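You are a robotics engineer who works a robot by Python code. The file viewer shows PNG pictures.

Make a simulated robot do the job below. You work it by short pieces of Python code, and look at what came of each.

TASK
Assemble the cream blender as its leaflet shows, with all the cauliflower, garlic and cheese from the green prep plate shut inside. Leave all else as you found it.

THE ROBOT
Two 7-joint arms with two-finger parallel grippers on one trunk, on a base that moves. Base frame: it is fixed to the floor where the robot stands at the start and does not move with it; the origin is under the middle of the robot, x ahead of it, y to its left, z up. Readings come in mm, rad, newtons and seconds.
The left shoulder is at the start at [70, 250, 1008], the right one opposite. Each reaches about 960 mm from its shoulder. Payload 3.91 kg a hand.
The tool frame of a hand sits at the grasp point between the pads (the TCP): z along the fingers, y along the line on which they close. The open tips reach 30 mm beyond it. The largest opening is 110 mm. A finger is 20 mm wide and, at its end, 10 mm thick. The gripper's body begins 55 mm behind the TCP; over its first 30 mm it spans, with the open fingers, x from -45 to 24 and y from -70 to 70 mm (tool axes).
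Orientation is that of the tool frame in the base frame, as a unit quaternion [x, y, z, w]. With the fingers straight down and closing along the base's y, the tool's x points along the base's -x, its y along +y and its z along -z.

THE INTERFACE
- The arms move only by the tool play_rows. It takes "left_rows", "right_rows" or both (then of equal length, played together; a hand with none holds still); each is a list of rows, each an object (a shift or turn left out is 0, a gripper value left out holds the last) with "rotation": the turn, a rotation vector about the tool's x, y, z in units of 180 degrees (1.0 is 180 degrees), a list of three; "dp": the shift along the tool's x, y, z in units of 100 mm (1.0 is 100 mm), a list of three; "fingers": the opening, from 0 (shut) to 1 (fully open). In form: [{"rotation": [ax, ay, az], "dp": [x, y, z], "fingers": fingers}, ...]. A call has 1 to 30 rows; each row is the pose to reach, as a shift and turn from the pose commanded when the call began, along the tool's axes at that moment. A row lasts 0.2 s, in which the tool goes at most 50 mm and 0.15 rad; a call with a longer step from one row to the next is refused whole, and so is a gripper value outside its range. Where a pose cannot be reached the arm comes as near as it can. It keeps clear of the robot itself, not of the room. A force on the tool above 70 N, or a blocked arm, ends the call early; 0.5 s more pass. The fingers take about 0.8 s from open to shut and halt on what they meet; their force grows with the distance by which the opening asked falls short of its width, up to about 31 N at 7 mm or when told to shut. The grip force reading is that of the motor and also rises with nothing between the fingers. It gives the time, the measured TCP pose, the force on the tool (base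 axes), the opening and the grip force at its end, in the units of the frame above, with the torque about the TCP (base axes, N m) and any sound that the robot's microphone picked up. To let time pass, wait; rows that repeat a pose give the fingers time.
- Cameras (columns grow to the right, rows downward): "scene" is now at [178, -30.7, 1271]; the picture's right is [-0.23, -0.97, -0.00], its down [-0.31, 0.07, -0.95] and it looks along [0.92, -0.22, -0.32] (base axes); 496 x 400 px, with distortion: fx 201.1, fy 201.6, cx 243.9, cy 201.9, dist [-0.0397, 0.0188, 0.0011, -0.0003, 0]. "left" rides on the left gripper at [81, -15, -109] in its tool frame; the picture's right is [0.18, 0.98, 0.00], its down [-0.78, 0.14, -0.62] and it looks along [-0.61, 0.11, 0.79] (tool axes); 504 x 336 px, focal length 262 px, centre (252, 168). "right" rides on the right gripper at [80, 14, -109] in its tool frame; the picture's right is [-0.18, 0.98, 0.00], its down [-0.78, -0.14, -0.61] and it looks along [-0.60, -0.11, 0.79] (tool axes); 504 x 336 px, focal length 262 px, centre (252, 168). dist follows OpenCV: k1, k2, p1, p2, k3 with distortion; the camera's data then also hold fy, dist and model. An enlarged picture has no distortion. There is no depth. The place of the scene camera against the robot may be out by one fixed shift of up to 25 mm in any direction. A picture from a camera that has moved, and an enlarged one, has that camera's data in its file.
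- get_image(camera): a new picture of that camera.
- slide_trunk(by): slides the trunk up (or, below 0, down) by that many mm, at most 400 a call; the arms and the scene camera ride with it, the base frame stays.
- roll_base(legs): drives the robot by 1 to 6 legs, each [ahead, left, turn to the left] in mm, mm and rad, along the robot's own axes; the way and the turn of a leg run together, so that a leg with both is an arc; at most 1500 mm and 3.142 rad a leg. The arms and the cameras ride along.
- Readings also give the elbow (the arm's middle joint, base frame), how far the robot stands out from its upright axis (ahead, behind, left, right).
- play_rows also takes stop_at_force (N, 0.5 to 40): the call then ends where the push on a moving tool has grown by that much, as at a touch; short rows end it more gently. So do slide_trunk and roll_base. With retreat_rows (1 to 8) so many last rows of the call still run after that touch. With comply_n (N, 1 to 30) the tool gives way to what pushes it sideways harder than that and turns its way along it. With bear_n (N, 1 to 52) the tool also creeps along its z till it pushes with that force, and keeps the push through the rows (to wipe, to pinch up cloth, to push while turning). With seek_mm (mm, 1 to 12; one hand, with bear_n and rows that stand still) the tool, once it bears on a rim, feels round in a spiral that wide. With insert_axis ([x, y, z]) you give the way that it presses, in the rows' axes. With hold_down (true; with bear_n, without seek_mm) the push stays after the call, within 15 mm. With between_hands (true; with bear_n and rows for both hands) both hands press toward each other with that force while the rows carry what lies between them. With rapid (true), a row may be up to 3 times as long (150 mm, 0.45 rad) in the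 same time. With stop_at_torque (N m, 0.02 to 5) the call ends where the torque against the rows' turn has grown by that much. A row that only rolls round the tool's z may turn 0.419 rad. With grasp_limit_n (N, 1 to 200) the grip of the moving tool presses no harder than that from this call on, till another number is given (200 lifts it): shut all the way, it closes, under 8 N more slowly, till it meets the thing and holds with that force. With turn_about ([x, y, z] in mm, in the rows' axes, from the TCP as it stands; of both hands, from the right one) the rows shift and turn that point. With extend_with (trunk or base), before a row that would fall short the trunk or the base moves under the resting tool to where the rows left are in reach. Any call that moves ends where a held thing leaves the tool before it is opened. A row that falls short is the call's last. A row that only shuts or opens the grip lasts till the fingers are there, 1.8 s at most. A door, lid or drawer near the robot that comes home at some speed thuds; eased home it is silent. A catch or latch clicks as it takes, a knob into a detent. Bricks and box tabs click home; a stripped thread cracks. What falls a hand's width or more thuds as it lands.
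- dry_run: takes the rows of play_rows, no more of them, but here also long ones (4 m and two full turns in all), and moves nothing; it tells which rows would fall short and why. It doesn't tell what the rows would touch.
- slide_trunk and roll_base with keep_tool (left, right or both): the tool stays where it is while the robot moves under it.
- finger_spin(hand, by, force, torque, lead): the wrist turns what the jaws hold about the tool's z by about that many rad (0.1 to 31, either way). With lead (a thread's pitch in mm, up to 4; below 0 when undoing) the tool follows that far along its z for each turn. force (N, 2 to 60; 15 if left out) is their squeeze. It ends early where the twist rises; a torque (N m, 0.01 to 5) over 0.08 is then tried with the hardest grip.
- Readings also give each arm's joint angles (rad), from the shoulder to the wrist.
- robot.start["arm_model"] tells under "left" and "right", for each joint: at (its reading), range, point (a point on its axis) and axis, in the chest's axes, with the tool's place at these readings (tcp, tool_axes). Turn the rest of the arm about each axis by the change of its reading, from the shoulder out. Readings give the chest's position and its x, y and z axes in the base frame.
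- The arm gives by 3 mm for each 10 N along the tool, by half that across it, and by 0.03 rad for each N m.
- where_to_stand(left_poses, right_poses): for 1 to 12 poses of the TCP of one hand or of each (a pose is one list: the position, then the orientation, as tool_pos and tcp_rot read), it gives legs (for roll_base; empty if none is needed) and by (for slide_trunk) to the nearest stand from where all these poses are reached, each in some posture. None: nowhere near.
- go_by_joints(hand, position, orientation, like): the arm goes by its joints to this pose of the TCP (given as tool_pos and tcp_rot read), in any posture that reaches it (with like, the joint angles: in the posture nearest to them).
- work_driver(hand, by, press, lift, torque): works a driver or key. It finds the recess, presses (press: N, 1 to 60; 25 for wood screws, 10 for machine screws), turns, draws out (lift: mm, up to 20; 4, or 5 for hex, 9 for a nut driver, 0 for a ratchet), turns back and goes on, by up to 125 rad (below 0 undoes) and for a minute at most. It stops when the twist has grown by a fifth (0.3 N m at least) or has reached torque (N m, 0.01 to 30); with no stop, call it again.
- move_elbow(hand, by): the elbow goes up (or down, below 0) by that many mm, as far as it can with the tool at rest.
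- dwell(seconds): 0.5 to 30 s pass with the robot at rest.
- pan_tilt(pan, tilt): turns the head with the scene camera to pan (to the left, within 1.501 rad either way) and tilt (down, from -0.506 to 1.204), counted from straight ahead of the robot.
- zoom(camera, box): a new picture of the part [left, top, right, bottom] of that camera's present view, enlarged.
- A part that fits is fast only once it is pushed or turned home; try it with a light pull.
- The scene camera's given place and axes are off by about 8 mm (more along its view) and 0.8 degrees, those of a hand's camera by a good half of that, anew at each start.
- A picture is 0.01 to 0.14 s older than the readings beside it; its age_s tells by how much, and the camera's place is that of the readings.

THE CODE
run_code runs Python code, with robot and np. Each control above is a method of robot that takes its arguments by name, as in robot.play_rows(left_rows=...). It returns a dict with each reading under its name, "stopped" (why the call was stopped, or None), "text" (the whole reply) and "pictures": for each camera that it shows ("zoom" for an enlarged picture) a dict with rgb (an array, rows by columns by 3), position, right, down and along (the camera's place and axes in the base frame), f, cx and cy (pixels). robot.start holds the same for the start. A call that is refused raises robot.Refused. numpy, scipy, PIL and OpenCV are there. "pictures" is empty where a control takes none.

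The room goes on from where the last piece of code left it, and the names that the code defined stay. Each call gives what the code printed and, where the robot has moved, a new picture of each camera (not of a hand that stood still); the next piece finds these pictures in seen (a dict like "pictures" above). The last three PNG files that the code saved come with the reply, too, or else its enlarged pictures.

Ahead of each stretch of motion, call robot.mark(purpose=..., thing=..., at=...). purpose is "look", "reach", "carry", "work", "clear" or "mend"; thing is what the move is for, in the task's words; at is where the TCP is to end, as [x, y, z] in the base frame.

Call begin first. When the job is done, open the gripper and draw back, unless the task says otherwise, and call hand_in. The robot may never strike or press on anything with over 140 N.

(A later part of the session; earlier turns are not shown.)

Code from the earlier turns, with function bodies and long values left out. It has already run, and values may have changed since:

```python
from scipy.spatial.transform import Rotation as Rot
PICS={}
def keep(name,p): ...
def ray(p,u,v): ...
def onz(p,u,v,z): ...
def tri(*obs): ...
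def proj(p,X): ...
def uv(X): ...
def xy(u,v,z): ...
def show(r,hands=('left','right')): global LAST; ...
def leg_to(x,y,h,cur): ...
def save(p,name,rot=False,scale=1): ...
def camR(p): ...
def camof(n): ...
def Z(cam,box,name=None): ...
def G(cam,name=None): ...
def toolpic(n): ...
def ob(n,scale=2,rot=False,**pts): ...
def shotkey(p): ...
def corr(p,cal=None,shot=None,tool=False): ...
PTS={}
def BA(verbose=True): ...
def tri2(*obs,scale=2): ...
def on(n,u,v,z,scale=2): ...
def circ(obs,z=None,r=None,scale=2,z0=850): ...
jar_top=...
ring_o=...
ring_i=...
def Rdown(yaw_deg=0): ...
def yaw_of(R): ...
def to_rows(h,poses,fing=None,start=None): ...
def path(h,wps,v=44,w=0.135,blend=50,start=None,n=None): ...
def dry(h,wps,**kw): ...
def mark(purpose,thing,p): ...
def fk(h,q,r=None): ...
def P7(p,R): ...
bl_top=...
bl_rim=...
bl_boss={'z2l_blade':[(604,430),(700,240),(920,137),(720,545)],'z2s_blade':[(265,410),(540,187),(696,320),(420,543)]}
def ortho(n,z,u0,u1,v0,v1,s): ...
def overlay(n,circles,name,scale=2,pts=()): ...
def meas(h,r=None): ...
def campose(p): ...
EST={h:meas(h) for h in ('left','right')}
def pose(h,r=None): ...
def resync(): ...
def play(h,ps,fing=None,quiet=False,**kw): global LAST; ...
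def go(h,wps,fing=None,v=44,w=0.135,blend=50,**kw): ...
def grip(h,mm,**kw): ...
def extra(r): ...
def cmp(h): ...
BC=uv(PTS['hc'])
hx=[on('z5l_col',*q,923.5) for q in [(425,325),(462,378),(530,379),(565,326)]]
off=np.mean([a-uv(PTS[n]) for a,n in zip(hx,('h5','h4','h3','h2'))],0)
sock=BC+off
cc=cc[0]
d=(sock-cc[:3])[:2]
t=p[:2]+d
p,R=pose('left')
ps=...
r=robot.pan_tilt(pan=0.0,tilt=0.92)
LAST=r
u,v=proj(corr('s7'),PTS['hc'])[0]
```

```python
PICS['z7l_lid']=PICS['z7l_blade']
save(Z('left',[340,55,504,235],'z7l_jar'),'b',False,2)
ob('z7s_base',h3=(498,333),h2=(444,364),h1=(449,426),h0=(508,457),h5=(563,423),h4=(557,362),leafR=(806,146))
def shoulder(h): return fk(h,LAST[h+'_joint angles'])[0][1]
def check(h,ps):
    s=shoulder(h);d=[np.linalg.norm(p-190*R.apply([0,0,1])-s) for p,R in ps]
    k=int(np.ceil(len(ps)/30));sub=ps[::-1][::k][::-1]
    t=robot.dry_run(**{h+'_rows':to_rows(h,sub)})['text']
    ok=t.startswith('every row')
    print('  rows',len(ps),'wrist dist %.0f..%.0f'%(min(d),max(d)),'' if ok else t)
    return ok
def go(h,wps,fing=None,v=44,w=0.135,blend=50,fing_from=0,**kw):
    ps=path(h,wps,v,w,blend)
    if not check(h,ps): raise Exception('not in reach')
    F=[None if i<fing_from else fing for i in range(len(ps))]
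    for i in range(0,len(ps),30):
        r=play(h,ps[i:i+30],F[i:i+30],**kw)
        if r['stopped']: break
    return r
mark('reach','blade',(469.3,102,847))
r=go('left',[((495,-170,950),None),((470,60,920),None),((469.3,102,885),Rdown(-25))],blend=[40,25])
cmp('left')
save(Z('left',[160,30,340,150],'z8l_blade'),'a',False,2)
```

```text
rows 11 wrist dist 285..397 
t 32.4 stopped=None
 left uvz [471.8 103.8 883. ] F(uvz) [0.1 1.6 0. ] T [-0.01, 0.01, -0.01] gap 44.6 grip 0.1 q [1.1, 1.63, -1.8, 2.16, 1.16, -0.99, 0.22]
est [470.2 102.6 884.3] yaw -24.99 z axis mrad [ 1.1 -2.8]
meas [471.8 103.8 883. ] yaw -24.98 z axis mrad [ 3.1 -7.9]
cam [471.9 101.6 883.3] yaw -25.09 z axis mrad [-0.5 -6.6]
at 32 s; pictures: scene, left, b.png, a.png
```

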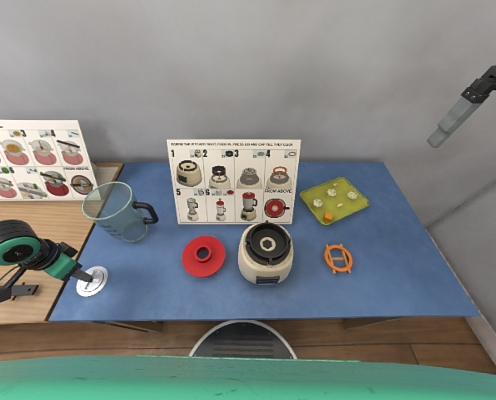

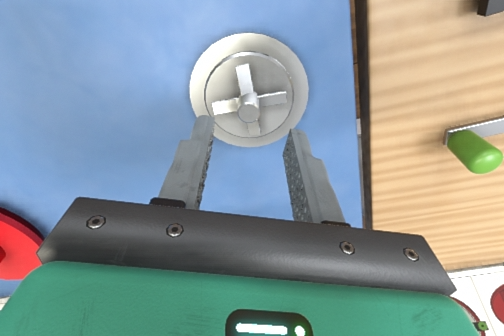

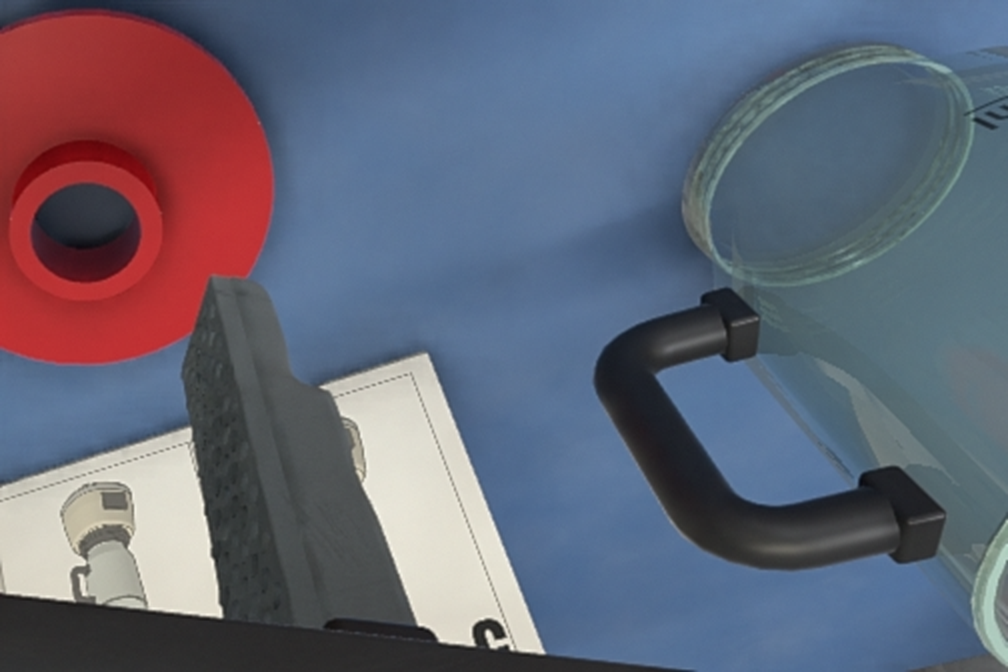

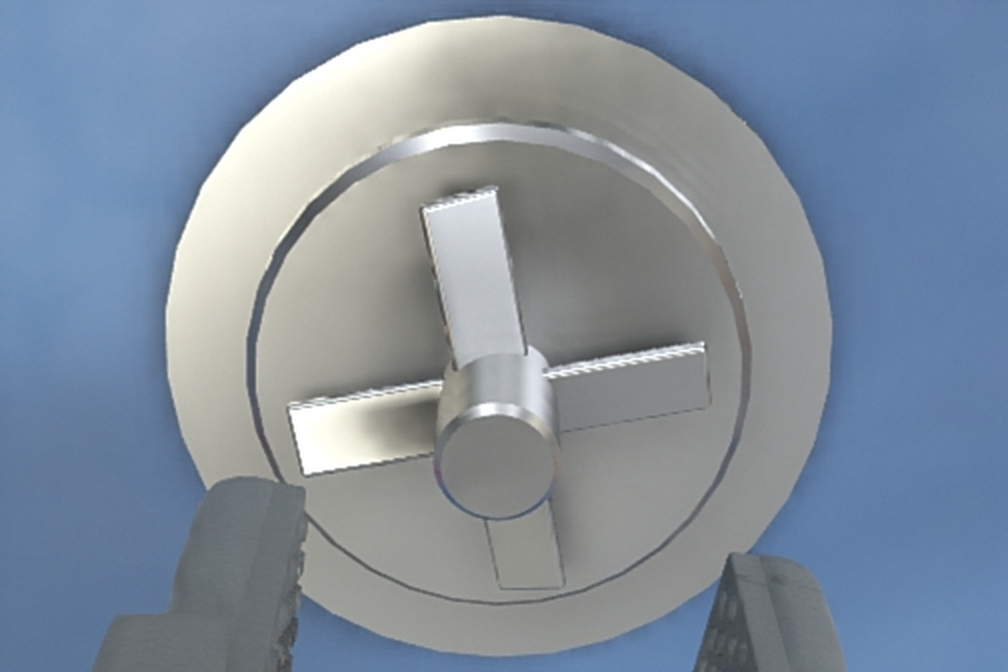

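```python
ob('z2l_blade',bbr=(705,506),bbl=(757,523),bfr=(961,190),bfl=(999,201),brf=(736,289),brb=(705,345),btop=(921,388))
ob('z2s_blade',bbr=(620,234),bbl=(583,200),bfr=(360,458),bfl=(324,443),brf=(577,428),brb=(615,383),btop=(457,263))
ob('z8l_blade',bbr=(498,589),bbl=(565,586),bfr=(421,208),bfl=(497,190),brf=(288,406),brb=(303,476),btop=(496,466))
ob('z7l_jar',leafL=(427,353))
sd=BA()
for n in PTS:
    if n[0]=='b' or n in('hc','leafL'): print(n,uv(PTS[n]))
bl_rim['z8l_blade']=[(165,320),(200,190),(300,80),(500,15),(690,75),(795,190),(832,330),(800,480),(630,632),(500,657),(380,636)]
bl_boss['z8l_blade']=[(247,365),(310,205),(500,121),(690,200),(751,365),(660,550),(500,605)]
bl_top['z8l_blade']=[(440,466),(496,415),(553,466),(497,517)]
print(circ(bl_top),circ(bl_rim),circ(bl_boss))
print(circ({'z8l_blade':bl_rim['z8l_blade']},z=802),circ({'z8l_blade':[(433,460),(496,402),(561,460),(497,521)]},z=827))
```

```text
cost 37.56381706971292 402 fing [-0.3  0.1 -0.1]
left [-0.4 -1.7 -2.5] [-0.23, -0.07, 0.46] sd [0.3 0.5 1.3] [0.11, 0.1, 0.08]
right [0.6 1.3 4.3] [0.06, -0.5, -0.09] sd [0.5 0.6 1.3] [0.14, 0.17, 0.08]
scene [-4.  -1.1 21.2] [-0.28, -0.35, -1.36] sd [1.9 2.7 1.9] [0.1, 0.08, 0.09]
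shift [ -8.1  -0.1 -17.9]
[('z3s_col', np.float64(1.7)), ('z2s_blade', np.float64(2.0)), ('z2l_f1', np.float64(3.5)), ('z2l_f2', np.float64(1.6)), ('z2r_f2', np.float64(2.2))]
hc [ 546.4 -436.5  923.2]
leafL [ 677.6 -126.3  801.9]
bbl [496.9 103.3 812.1]
bbr [496.   93.6 810.2]
bfl [442.1 108.5 810.3]
bfr [441.4  99.3 811.9]
brb [471.   73.2 811.9]
brf [462.   74.2 809.6]
btop [469.  101.2 827.7]
(array([469.1, 101.2, 827.9,   7.1]), 0.22) (array([469.3, 101.2, 801.5,  45.5]), 0.23) (array([469.5, 101.2, 803. ,  34.6]), 0.54)
(array([469.1, 101.2, 802. ,  45.2]), 0.1) (array([468.9, 101.3, 827. ,   7.9]), 0.06)
at 32 s; pictures: none, as the robot has not moved
```

```python
def rel(h,n,target):  # target measured in picture n -> commanded coordinates
    return np.array(target,float)+EST[h][0]-campose(PICS[n])[0]
c=circ({'z8l_blade':[(433,460),(496,402),(561,460),(497,521)]},z=827)[0]
t=rel('left','z8l_blade',(c[0],c[1],844.5));print(t)
r=go('left',[((t[0],t[1],868),Rdown(-25)),(t,Rdown(-25))],v=15,blend=5,fing=30)
r=grip('left',0)
save(Z('left',[160,60,340,180],'z9l_blade'),'a',False,2);cmp('left')
```

```text
[467.2 102.3 845.5]
  rows 4 wrist dist 402..419 
t 33.5 stopped=None
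 left uvz [470.2 102.6 845.6] F(uvz) [-0.7 -0.   0.3] T [0.01, -0.02, 0.01] gap 29.5 grip 0.0 q [1.04, 1.57, -1.83, 2.1, 1.1, -0.91, 0.27]
t 34.1 stopped=None
 left uvz [470.2 102.6 846. ] F(uvz) [ 0.   0.  -0.7] T [-0.03, -0.02, -0.03] gap 15.1 grip 30.6 q [1.04, 1.56, -1.83, 2.1, 1.09, -0.91, 0.27]
    left_mean force : [-0.24, 0.52, 0.25]
    right_mean force : [0.19, -0.17, -0.09]
est [468.9 102.5 845.7] yaw -25.07 z axis mrad [-0.5 -0.5]
meas [470.2 102.6 846. ] yaw -25.21 z axis mrad [-1.   2.6]
cam [470.8 100.5 845.9] yaw -25.20 z axis mrad [-2.8 -1.3]
at 34 s; pictures: scene, left, a.png
```

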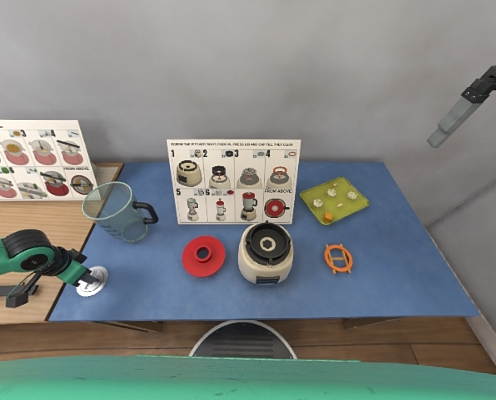

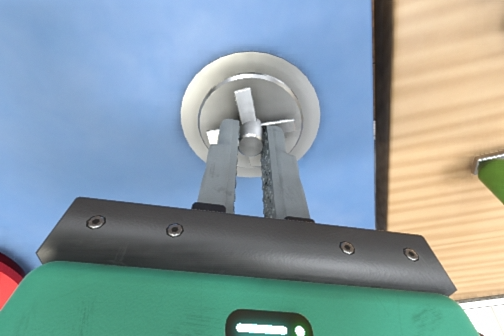

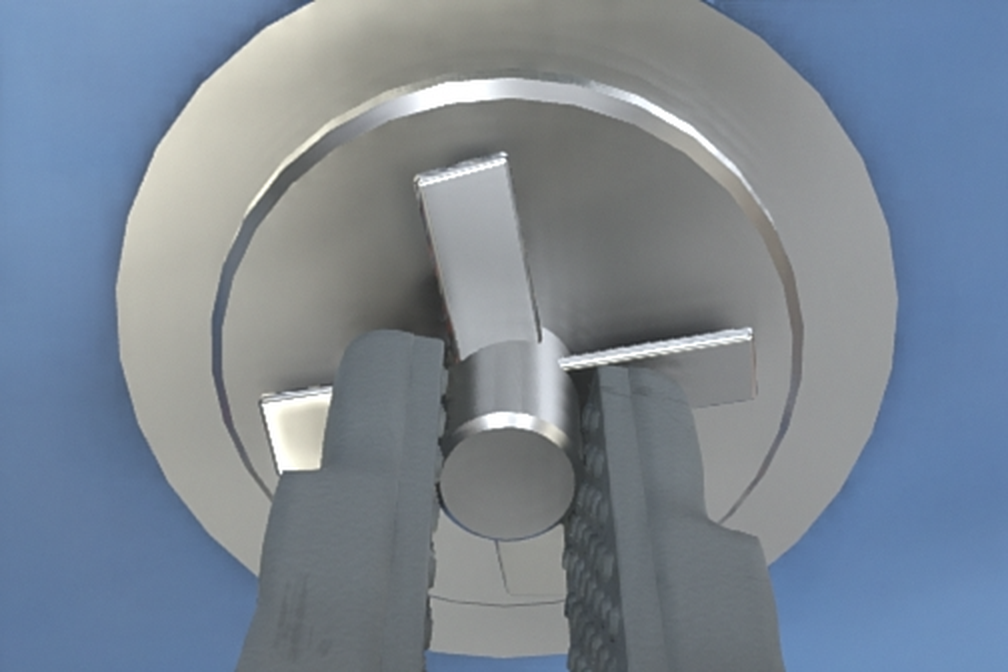

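```python
BC=uv(PTS['hc'])
p,R=pose('left')
mark('carry','blade',(BC[0],BC[1],974))
r=go('left',[((p[0],p[1],900),R),((493,-130,935),None),((520,-290,1025),None),((BC[0],BC[1],1035),Rdown(-35)),((BC[0],BC[1],1011),Rdown(-35))],blend=[30,50,50,20])
cmp('left')
Z('left',[130,20,370,180],'z10l')
overlay('z10l',[(BC[0],BC[1],955,52.2),(BC[0],BC[1],955,47.7)],'a')
```

```text
rows 16 wrist dist 318..464 
t 38.5 stopped=None
 left uvz [ 547.5 -437.3 1012. ] F(uvz) [ 0.6 -0.  -1.4] T [0.03, 0.01, 0.01] gap 15.1 grip 31.4 q [1.38, 0.19, -1.62, 1.98, 1.36, -1.56, 1.18]
est [ 546.8 -436.8 1011.4] yaw -35.03 z axis mrad [-0.7 -1.2]
meas [ 547.5 -437.3 1012. ] yaw -35.09 z axis mrad [-1.9 -3.5]
cam [ 547.9 -438.1 1011.4] yaw -35.02 z axis mrad [-4.2 -3.5]
at 39 s; pictures: scene, left, a.png
```

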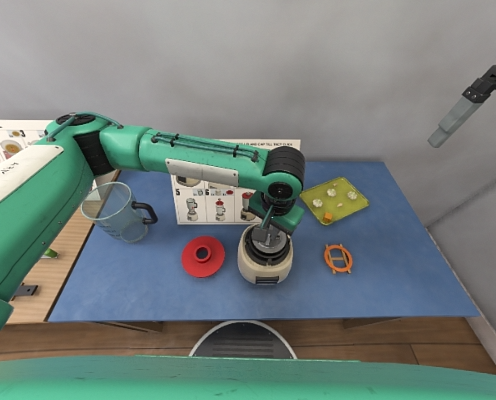

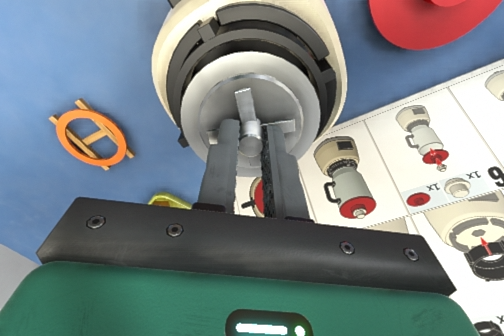

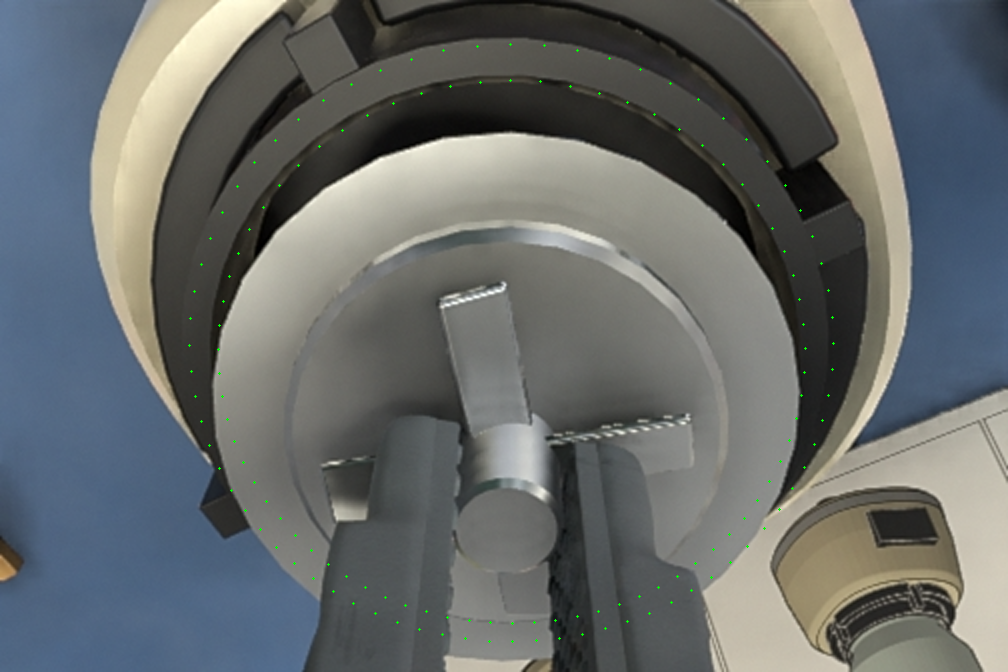

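```python
a=circ({'z10l':[(181,340),(210,210),(280,120),(400,53),(510,37),(640,63),(770,168),(829,335)]},r=52.2,z0=955);print(a)
a2=circ({'z10l':[(181,340),(210,210),(280,120),(400,53),(510,37),(640,63),(770,168),(829,335)]},z=955);print(a2)
b=circ({'z10l':[(214,400),(250,265),(310,195),(510,131),(645,162),(765,275),(800,410),(765,520),(500,660),(250,525)]},r=45.3,z0=968);print(b)
d=(a2[0]-b[0])[:2];print(d)
p,R=pose('left');t=p[:2]+d
if np.linalg.norm(d)<4:
    r=go('left',[((t[0],t[1],1006),R),((t[0],t[1],970),R)],v=5,blend=2,stop_at_force=5)
    cmp('left')
save(Z('left',[130,20,370,180],'z11l'),'a',False,2)
```

```text
(array([ 519.9, -421.6, 1120.3,   52.2]), 0.0)
(array([ 545.3, -437.2,  955. ,   52.4]), 0.1)
(array([ 547. , -437.7,  967.5,   45.3]), 0.14)
[-1.7  0.5]
  rows 10 wrist dist 460..468 
t 41.0 stopped=stopped in row 10 (left hand): the force on the tool changed by as much as was asked; the commanded pose now lies on the row's line, as far along as the tool got
 left uvz [ 545.5 -434.1  976.3] F(uvz) [ 0.4 -0.2  0.2] T [-0.02, 0.01, 0.04] gap 15.1 grip 30.5 q [1.33, 0.2, -1.67, 1.96, 1.29, -1.53, 1.18]
    stopped in row 10 (left hand) : the force on the tool changed by as much as was asked; the commanded pose now lies on the row's line, as far along as the tool got
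est [ 545.5 -434.1  976.3] yaw -35.09 z axis mrad [-0.2 -4.5]
meas [ 545.5 -434.1  976.3] yaw -35.09 z axis mrad [-0.2 -4.5]
cam [ 545.5 -434.2  974.7] yaw -35.13 z axis mrad [-1.7 -2.6]
at 41 s; pictures: scene, left, a.png
```

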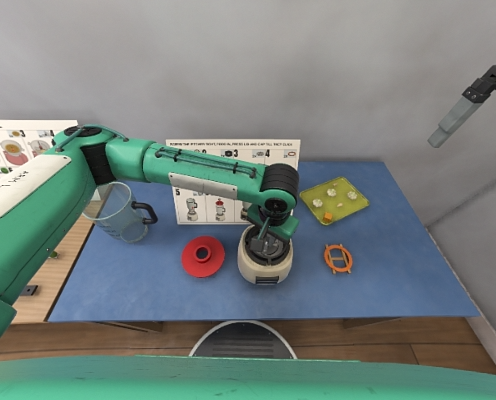

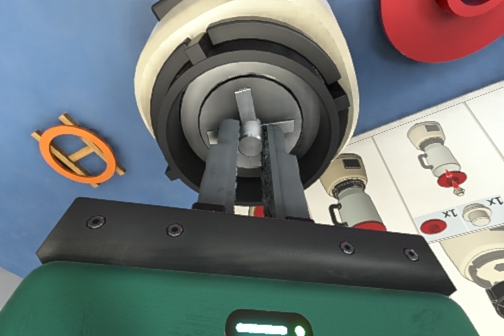

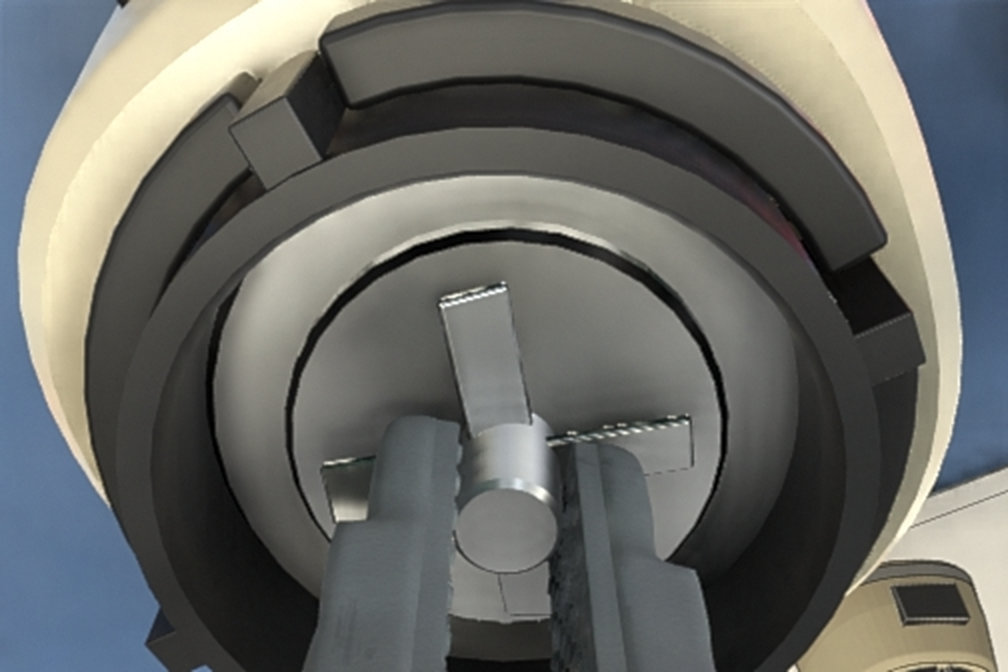

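```python
cz=circ({'z11l':[(116,450),(150,315),(265,190),(400,138),(510,126),(640,147),(770,225),(850,330),(880,460),(850,600),(160,610)]},z=955);print(cz)
cz2=circ({'z11l':[(150,450),(245,272),(400,188),(500,174),(640,197),(790,325),(848,470)]},z=955);print(cz2)
pc=campose(PICS['z11l'])[0];pb=campose(PICS['z10l'])[0]
print('blade',b[0][:3]-pb+pc)
print(circ({'z11l':[(286,430),(340,290),(510,222),(670,285),(729,430),(690,545),(500,622)]},z=931.5))
ob('z2l_jar',hTf=(497,395),hBf=(382,232))
print('ring',circ(ring_o),circ(ring_i),[uv(PTS[n]) for n in ('lbl','lfl','rbr','rfr')])
print('jar',circ(jar_top,z0=990))
save(Z('right',[230,0,340,73],'z11r'),'a',False,2)
```

```text
(array([ 544.8, -434.8,  955. ,   52.4]), 0.27)
(array([ 545.3, -435.2,  955. ,   47.7]), 0.43)
blade [ 544.6 -433.9  930.8]
(array([ 546.1, -434. ,  931.5,   34.8]), 0.32)
ring (array([ 553.6, -685. ,  811.6,   45.2]), 0.45) (array([ 553.6, -685.1,  811.2,   34.8]), 0.19) [array([ 602.4, -654.8,  806.8]), array([ 503.5, -658.3,  805.4]), array([ 604.7, -712. ,  806.9]), array([ 505.3, -715.7,  806.2])]
jar (array([643. ,  22. , 993. ,  68.8]), 0.94)
at 41 s; pictures: a.png
```

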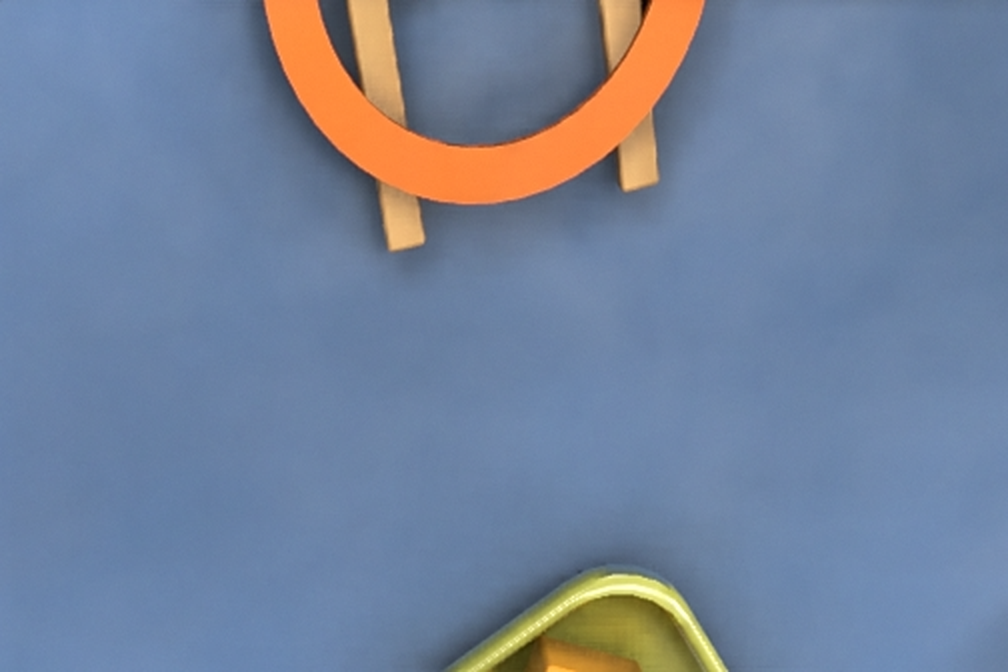

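```python
def silh(n,u,v,c,scale=2):
    o,d=ray(corr(n),u/scale,v/scale);o=uv(o);d=uv(d);t=((np.array(c)-o[:2])@d[:2])/(d[:2]@d[:2]);x=o+t*d
    return round(float(np.linalg.norm(x[:2]-c)),1),round(float(x[2]),1)
JC=np.array([643.,22.])
for n,q in [('z2_jar',(130,300)),('z2_jar',(155,430)),('z2_jar',(180,545)),('z2_jar',(521,260)),('z2_jar',(512,470)),('z3s_jar',(215,400)),('z3s_jar',(290,610)),('z3s_jar',(634,300)),('z3s_jar',(639,495)),('z2l_jar',(400,425)),('z2l_jar',(460,515)),('z2l_jar',(640,110)),('z2l_jar',(850,255))]: print(n,silh(n,*q,JC))
def go2(wl,wr,fl=None,fr=None,bl=50,br=50,from_l=0,from_r=0,v=44,**kw):
    global LAST
    n=max(len(path('left',wl,v=v,blend=bl)),len(path('right',wr,v=v,blend=br)))
    pl=path('left',wl,blend=bl,n=n,v=v);pr=path('right',wr,blend=br,n=n,v=v)
    if not(check('left',pl) and check('right',pr)): raise Exception('reach')
    r=robot.play_rows(left_rows=to_rows('left',pl,[None if i<from_l else fl for i in range(n)]),right_rows=to_rows('right',pr,[None if i<from_r else fr for i in range(n)]),**kw)
    show(r);extra(r)
    for h,ps in (('left',pl),('right',pr)):
        m=meas(h,r);p,R=ps[-1]
        if r['stopped'] or np.linalg.norm(m[0]-p)>12: EST[h]=m
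        else: EST[h]=(p+.5*(m[0]-p),Rot.from_rotvec(.35*(m[1]*R.inv()).as_rotvec())*R)
    return r
mark('clear','blade',(546,-436,1030))
grip('left',40)
resync()
p,R=pose('left')
YJ=20;a=np.radians(YJ-90);PJ=JC+66.5*np.array([np.cos(a),np.sin(a)]);print(PJ)
a=np.radians(YJ+90);PJ=JC+66.5*np.array([np.cos(a),np.sin(a)]);print(PJ)
mark('reach','gasket (right hand) and pitcher (left hand)',(553.6,-685,837))
r=go2([((p[0],p[1],1060),R),((560,-200,1090),None),((PJ[0],PJ[1],1085),None),((PJ[0],PJ[1],1055),Rdown(YJ))],
      [((556,-690,1000),None),((553.6,-685,885),Rdown(3))],bl=[30,50,25],fr=104)
cmp('right')
save(Z('right',[160,25,340,145],'z12r'),'a',False,2)
save(Z('left',[0,0,330,220],'z12l'),'b',False,2)
u,v=proj(corr('s7'),PTS['hc'])[0]
save(Z('scene',[u-40,v-35,u+40,v+29],'z12s_base'),'c',False,2)
```

```text
z2_jar (67.2, 964.1)
z2_jar (64.8, 905.2)
z2_jar (61.5, 847.8)
z2_jar (66.3, 968.6)
z2_jar (62.7, 871.0)
z3s_jar (66.8, 955.8)
z3s_jar (62.1, 840.8)
z3s_jar (66.3, 953.0)
z3s_jar (61.2, 849.9)
z2l_jar (62.8, 920.4)
z2l_jar (62.8, 966.7)
z2l_jar (60.9, 857.0)
z2l_jar (67.0, 958.2)
t 41.6 stopped=None
 left uvz [ 544.  -435.1  975.7] F(uvz) [ 0.2  0.2 -1.1] T [0.01, -0.02, 0.04] gap 40.0 grip 0.1 q [1.33, 0.2, -1.67, 1.96, 1.29, -1.53, 1.18]
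    left_mean force : [-0.08, 0.32, -0.22]
    right_mean force : [0.14, -0.03, 0.23]
[665.7 -40.5]
[620.3  84.5]
  rows 16 wrist dist 350..459 
  rows 16 wrist dist 357..418 
t 46.0 stopped=None
 left uvz [ 618.3   85.7 1055.3] F(uvz) [ 0.6  0.5 -0.3] T [0.01, 0.01, -0.01] gap 40.0 grip 0.1 q [1.32, 1.44, -1.4, 2.01, 1.5, -1.5, 0.93]
 right uvz [ 552.1 -682.1  886.9] F(uvz) [0.  0.1 0.2] T [0.05, 0.06, -0.04] gap 103.9 grip 0.1 q [1.0, 1.16, -1.55, 2.16, -2.06, 1.29, -2.14]
est [ 552.8 -683.5  886. ] yaw 3.11 z axis mrad [ 0.7 -0.1]
meas [ 552.1 -682.1  886.9] yaw 3.30 z axis mrad [ 2.  -0.3]
cam [ 552.9 -684.   887. ] yaw 3.31 z axis mrad [ 3.8 -2.2]
at 46 s; pictures: scene, right, left, a.png, b.png, c.png
```

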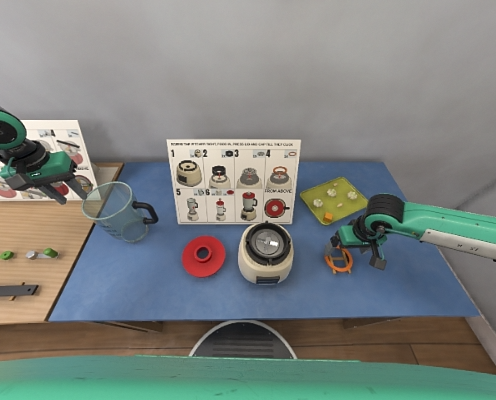

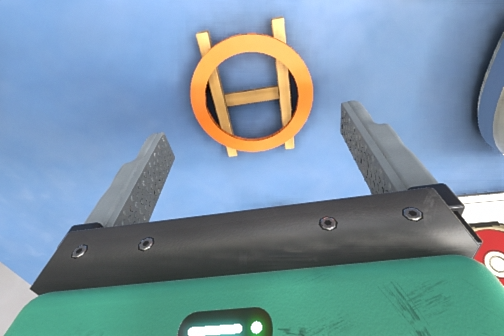

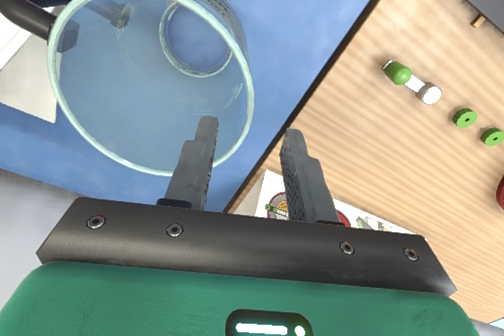

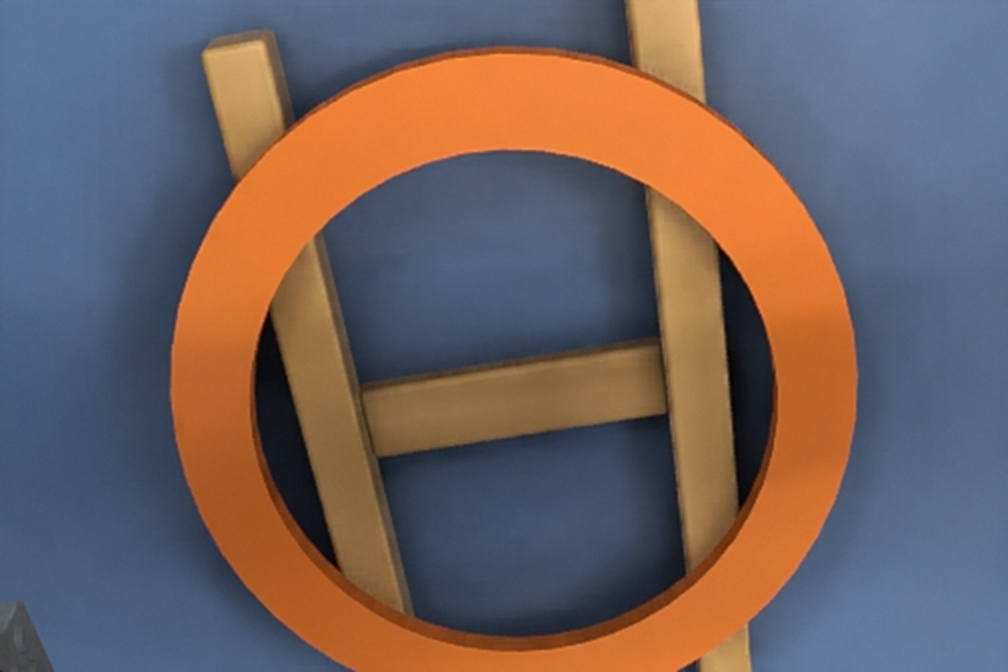

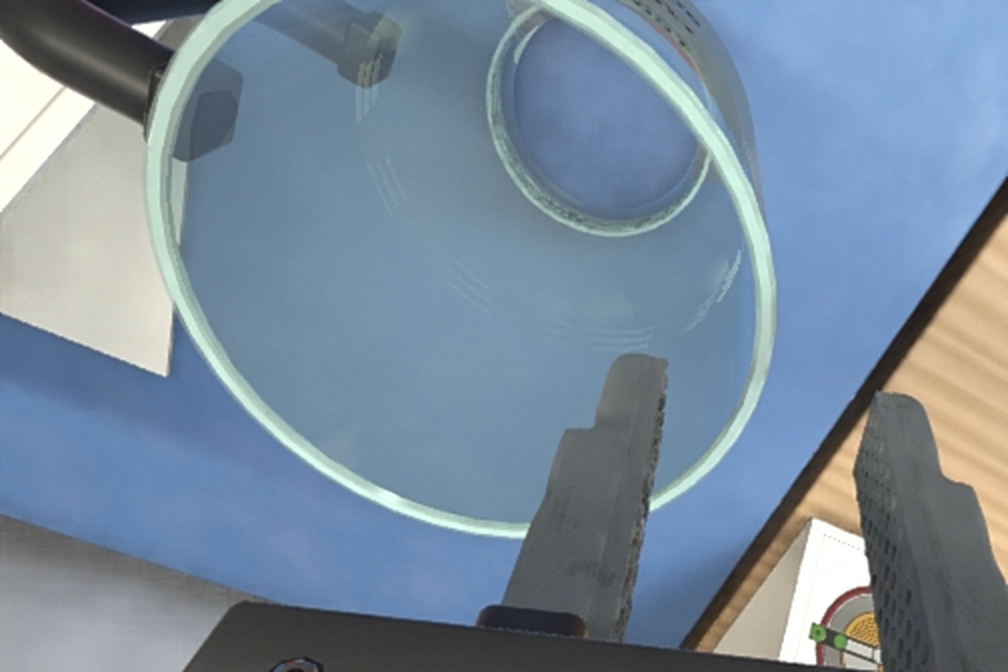

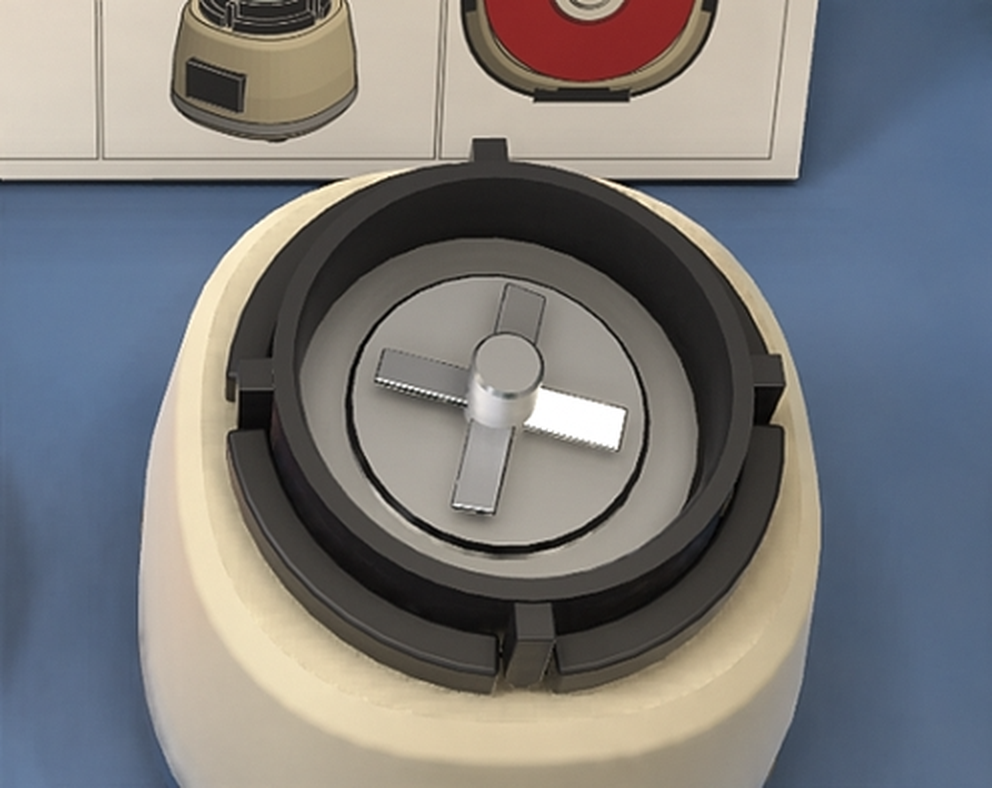

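```python
ob('z12r',rfr=(204,53),rfl=(262,41));ob('z11r',rbr=(390,251),rbl=(425,245),lbr=(624,191),lbl=(659,185))
sd=BA()
ring_o['z12r']=[(171,385),(215,215),(340,103),(510,53),(680,97),(810,220),(857,380),(820,540),(720,650),(300,640),(205,535)]
ring_i['z12r']=[(250,400),(330,220),(510,150),(700,222),(777,400),(715,572),(520,651),(330,580)]
print(circ(ring_o),circ(ring_i),[uv(PTS[n]) for n in ('rfl','rfr','hc')])
g=circ({'z12r':ring_o['z12r']},r=45.2,z0=811);print(g)
print(circ({'z12r':[(257,420),(340,572),(520,637),(700,565),(772,440)]},r=34.8,z0=808))
print(circ({'z12r':ring_i['z12r']},r=34.8,z0=811))
jar_top['z12l']=[(145,170),(175,55),(175,305),(280,440),(400,513),(510,538),(700,485),(760,390),(776,300),(735,160),(650,52)]
print(circ(jar_top,z0=990),circ({'z12l':[(166,170),(200,55),(195,300),(290,427),(410,501),(510,524),(690,470),(757,300),(715,165),(630,68)]},z=993))
```

```text
cost 39.04959185449918 426 fing [-0.3  0.1 -0.1]
left [-0.4 -1.8 -2.5] [-0.24, -0.06, 0.46] sd [0.3 0.5 1.3] [0.1, 0.1, 0.08]
right [0.4 1.4 4.3] [0.08, -0.46, -0.09] sd [0.5 0.5 1.3] [0.11, 0.14, 0.07]
scene [-3.9 -1.  21.3] [-0.27, -0.36, -1.35] sd [1.9 2.7 1.9] [0.09, 0.08, 0.08]
shift [ -8.    0.  -17.9]
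[('z3s_col', np.float64(1.7)), ('z2s_blade', np.float64(2.0)), ('z2l_f1', np.float64(3.5)), ('z2l_f2', np.float64(1.7)), ('z2r_f2', np.float64(2.2))]
(array([ 553.9, -685. ,  811.2,   45.2]), 0.4) (array([ 553.7, -684.9,  811.1,   34.8]), 0.22) [array([ 505.2, -708.4,  805.4]), array([ 505.4, -715.4,  806.1]), array([ 546.5, -436.4,  923.2])]
(array([ 554. , -685.1,  811.3,   45.2]), 0.23)
(array([ 553.1, -684.7,  807.8,   34.8]), 0.04)
(array([ 553.7, -684.8,  811.1,   34.8]), 0.25)
(array([644.6,  23.5, 991.6,  68.9]), 0.99) (array([643.9,  23.5, 993. ,  63.3]), 0.57)
at 46 s; pictures: none, as the robot has not moved
```

```python
t=rel('right','z12r',(553.8,-684.9,834.8));print(t)
mark('reach','gasket',t)
r=go('right',[((t[0],t[1],865),Rdown(2)),(t,Rdown(2))],v=15,blend=5)
r=grip('right',85,grasp_limit_n=12)
cmp('right')
save(Z('right',[130,40,370,200],'z13r'),'a',False,2)
u,v=proj(corr('s7'),xy(554,-685,810))[0]
save(Z('scene',[u-35,v-28,u+35,v+28],'z13s'),'b',False,2)
```

```text
[ 553.7 -684.4  833.8]
  rows 5 wrist dist 407..433 
t 47.4 stopped=None
 right uvz [ 552.4 -684.7  833.9] F(uvz) [-0.3  0.1  0.1] T [0.02, 0.02, -0.05] gap 103.9 grip 0.1 q [0.92, 1.11, -1.58, 2.07, -2.14, 1.21, -2.12]
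t 48.5 stopped=None
 right uvz [ 552.2 -685.2  833.6] F(uvz) [-0.7  1.3  1.7] T [0.04, 0.03, 0.01] gap 89.8 grip 11.7 q [0.92, 1.11, -1.58, 2.06, -2.14, 1.21, -2.12]
    left_mean force : [-0.18, -0.07, 0.16]
    right_mean force : [-0.04, -0.11, 0.24]
est [ 552.9 -684.8  833.7] yaw 2.04 z axis mrad [-1.7 -1.6]
meas [ 552.2 -685.2  833.6] yaw 2.02 z axis mrad [-4.6 -3.2]
cam [ 553.4 -684.4  833.8] yaw 2.09 z axis mrad [-2.2 -3.4]
at 49 s; pictures: scene, right, a.png, b.png
```

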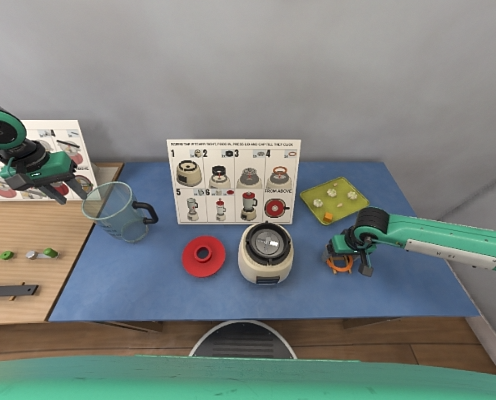

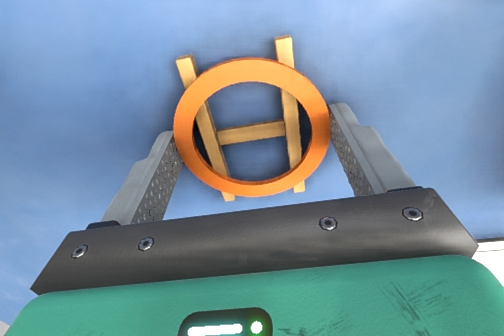

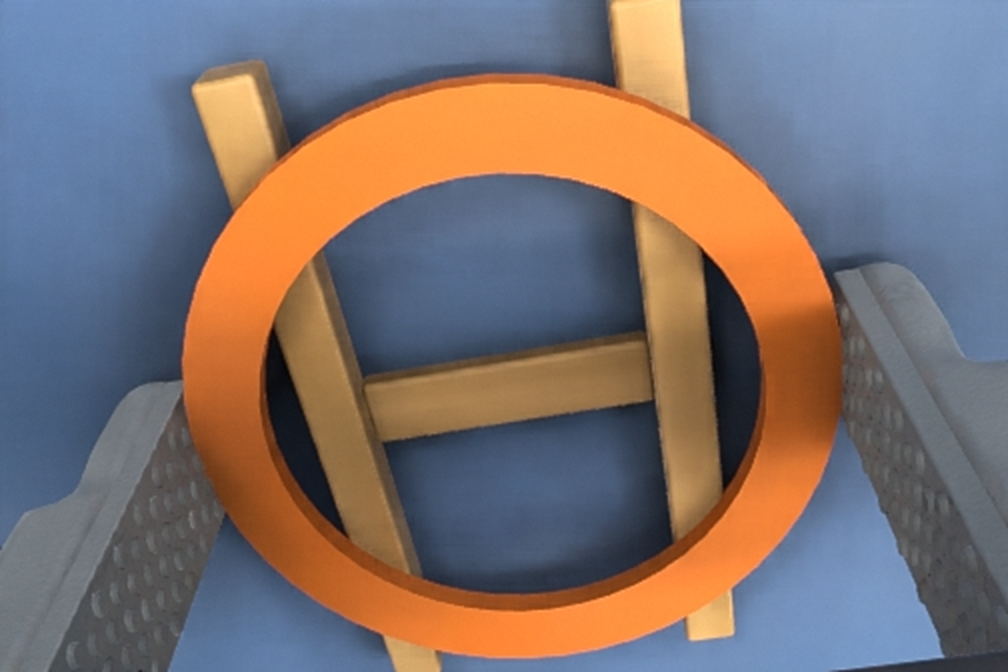

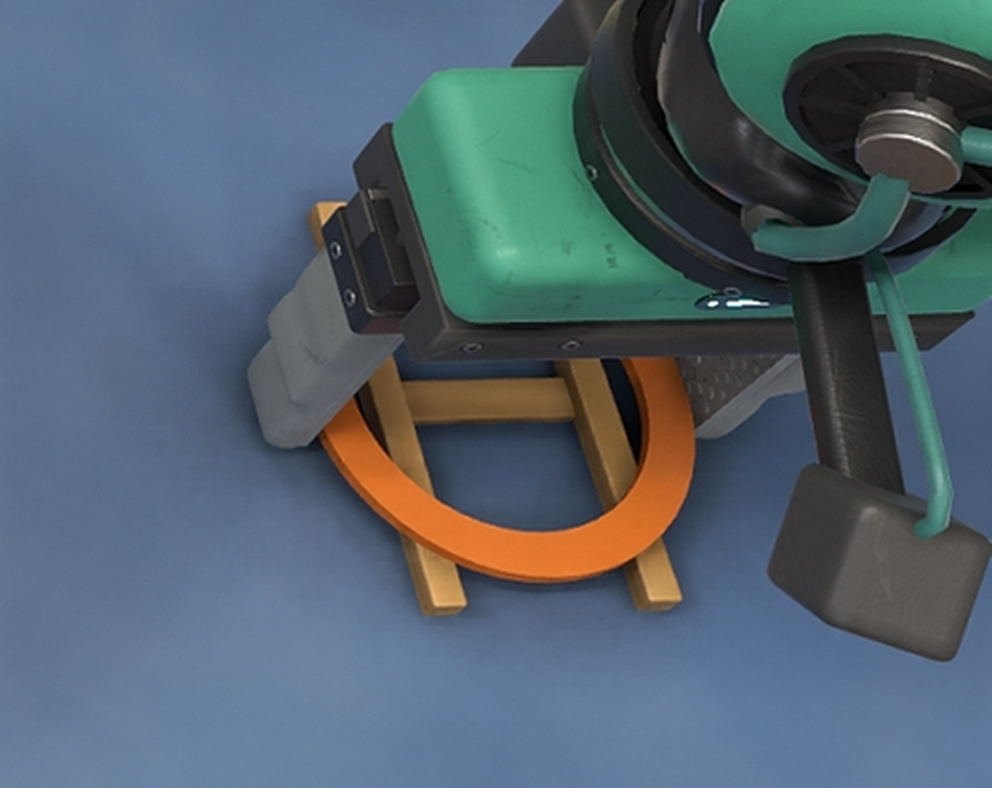

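```python
p,R=pose('right')
CC=np.array([545.3,-436.2])
mark('carry','gasket',(CC[0],CC[1],987))
r=go('right',[((p[0],p[1],900),R),((550,-620,1020),None),((CC[0],CC[1],1022),Rdown(15)),((CC[0],CC[1],996),Rdown(15))],blend=[30,50,20])
cmp('right')
Z('right',[130,25,370,205],'z14r')
overlay('z14r',[(CC[0],CC[1],955,52.3),(CC[0],CC[1],955,47.7)],'a',pts=[(CC[0],CC[1],956.5)])
```

```text
rows 11 wrist dist 345..421 
t 51.1 stopped=None
 right uvz [ 546.1 -435.2  995.2] F(uvz) [-0.5  0.1  0.6] T [0.03, 0.01, 0.0] gap 89.8 grip 11.9 q [1.22, 0.52, -1.51, 2.19, -1.9, 1.65, -1.76]
est [ 545.6 -435.8  995.7] yaw 14.96 z axis mrad [1.4 0.6]
meas [ 546.1 -435.2  995.2] yaw 14.88 z axis mrad [4.1 1.7]
cam [ 546.2 -435.2  993.6] yaw 14.96 z axis mrad [5.8 3.6]
at 51 s; pictures: scene, right, a.png
```

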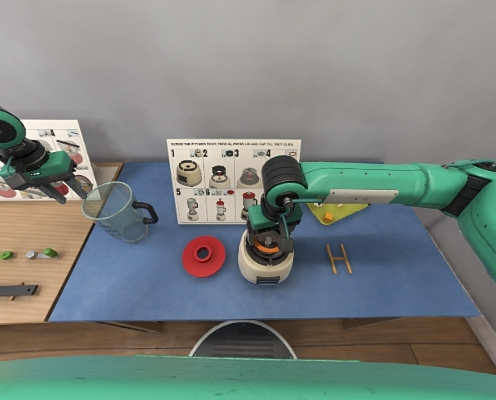

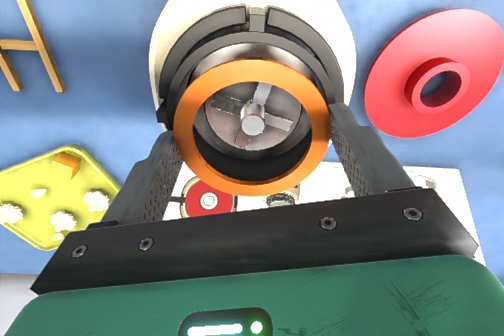

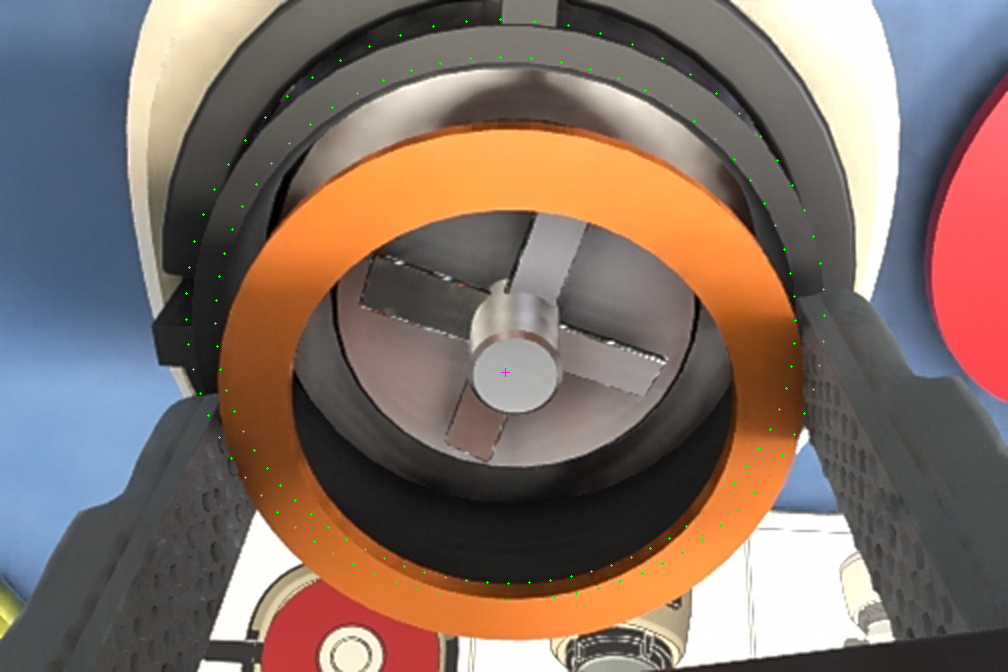

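```python
g=circ({'z14r':[(218,380),(250,270),(350,170),(510,128),(680,178),(770,265),(805,390),(770,510),(660,605),(510,639),(380,612),(260,517)]},r=45.2,z0=970);print(g)
a=circ({'z14r':[(193,300),(235,175),(330,78),(500,25),(650,53),(760,135),(822,270)]},r=52.3,z0=955);print(a)
a=circ({'z14r':[(193,300),(235,175),(330,78),(500,25),(650,53),(760,135),(822,270)]},z=955);print(a)
hub=on('z14r',516,377,956.5);print(hub)
print(circ({'z14r':[(331,300),(370,405),(510,468),(650,415),(699,300)]},z=932))
cen=(hub[:2]+a[0][:2])/2;d=cen-g[0][:2];print(d)
p,R=pose('right');t=p[:2]+d
if np.linalg.norm(d)<4:
    r=go('right',[((t[0],t[1],992),Rdown(15)),((t[0],t[1],986.5),Rdown(15))],v=4,blend=2,stop_at_force=3)
    cmp('right')
save(Z('right',[130,25,370,205],'z15r'),'a',False,2)
```

```text
(array([ 547.9, -434.9,  970.6,   45.2]), 0.15)
(array([ 546.1, -435.3,  953.8,   52.3]), 0.21)
(array([ 545.4, -435.3,  955. ,   51.9]), 0.2)
[ 546.1 -434.4  956.5]
(array([ 547.1, -434.6,  932. ,   34.2]), 0.15)
[-2.1  0.1]
  rows 4 wrist dist 391..392 
t 52.7 stopped=None
 right uvz [ 542.9 -436.8  987.3] F(uvz) [0.6 0.3 2.3] T [-0.04, 0.02, 0.02] gap 89.8 grip 12.0 q [1.2, 0.52, -1.52, 2.19, -1.92, 1.64, -1.76]
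est [ 543.3 -436.1  986.8] yaw 14.96 z axis mrad [2.1 0.6]
meas [ 542.9 -436.8  987.3] yaw 14.88 z axis mrad [6.1 1.6]
cam [ 544.2 -437.   987.6] yaw 15.01 z axis mrad [4.8 2.6]
at 53 s; pictures: scene, right, a.png
```

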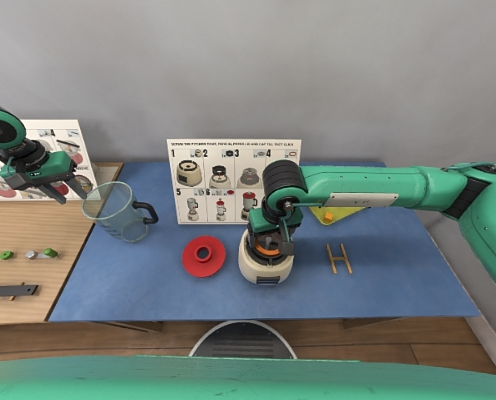

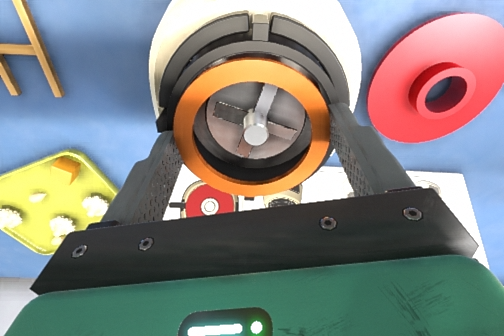

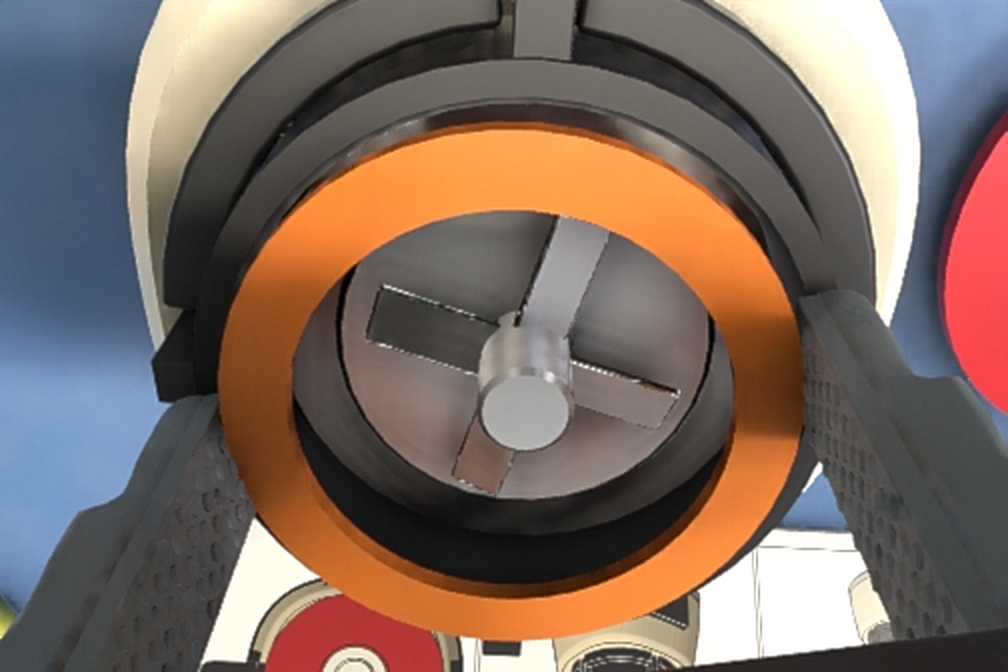

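```python
GP=[(218,380),(250,270),(350,170),(510,128),(680,178),(770,265),(805,390),(770,510),(660,605),(510,639),(380,612),(260,517)]
g=circ({'z15r':GP},r=45.2,z0=965);print(g)
a=circ({'z15r':[(195,320),(235,205),(330,113),(510,58),(660,85),(770,160),(835,285)]},r=52.3,z0=955);print(a)
hub=on('z15r',526,413,a[0][2]+1.5);print(hub)
cen=(hub[:2]*.6+a[0][:2]*.4);d=cen-g[0][:2];print(d)
p,R=pose('right');t=p[:2]+d
if np.linalg.norm(d)<4:
    r=play('right',[(np.array([t[0],t[1],p[2]-0.3]),R)]*2)
    cmp('right')
save(Z('right',[130,25,370,205],'z16r'),'a',False,2)
```

```text
(array([ 545.9, -436.7,  964.5,   45.2]), 0.15)
(array([ 546.4, -435.6,  954.9,   52.3]), 0.14)
[ 547.3 -434.2  956.4]
[1.1 1.9]
t 53.4 stopped=None
 right uvz [ 543.3 -435.4  987.3] F(uvz) [ 0.7 -4.6  4.9] T [0.08, 0.06, 0.03] gap 89.8 grip 11.0 q [1.2, 0.52, -1.52, 2.18, -1.91, 1.64, -1.76]
est [ 544.3 -434.2  986.5] yaw 14.96 z axis mrad [2.1 0.6]
meas [ 543.3 -435.4  987.3] yaw 15.24 z axis mrad [0. 0.]
cam [ 544.  -435.8  987.1] yaw 15.09 z axis mrad [1.2 0.9]
at 53 s; pictures: scene, a.png
```

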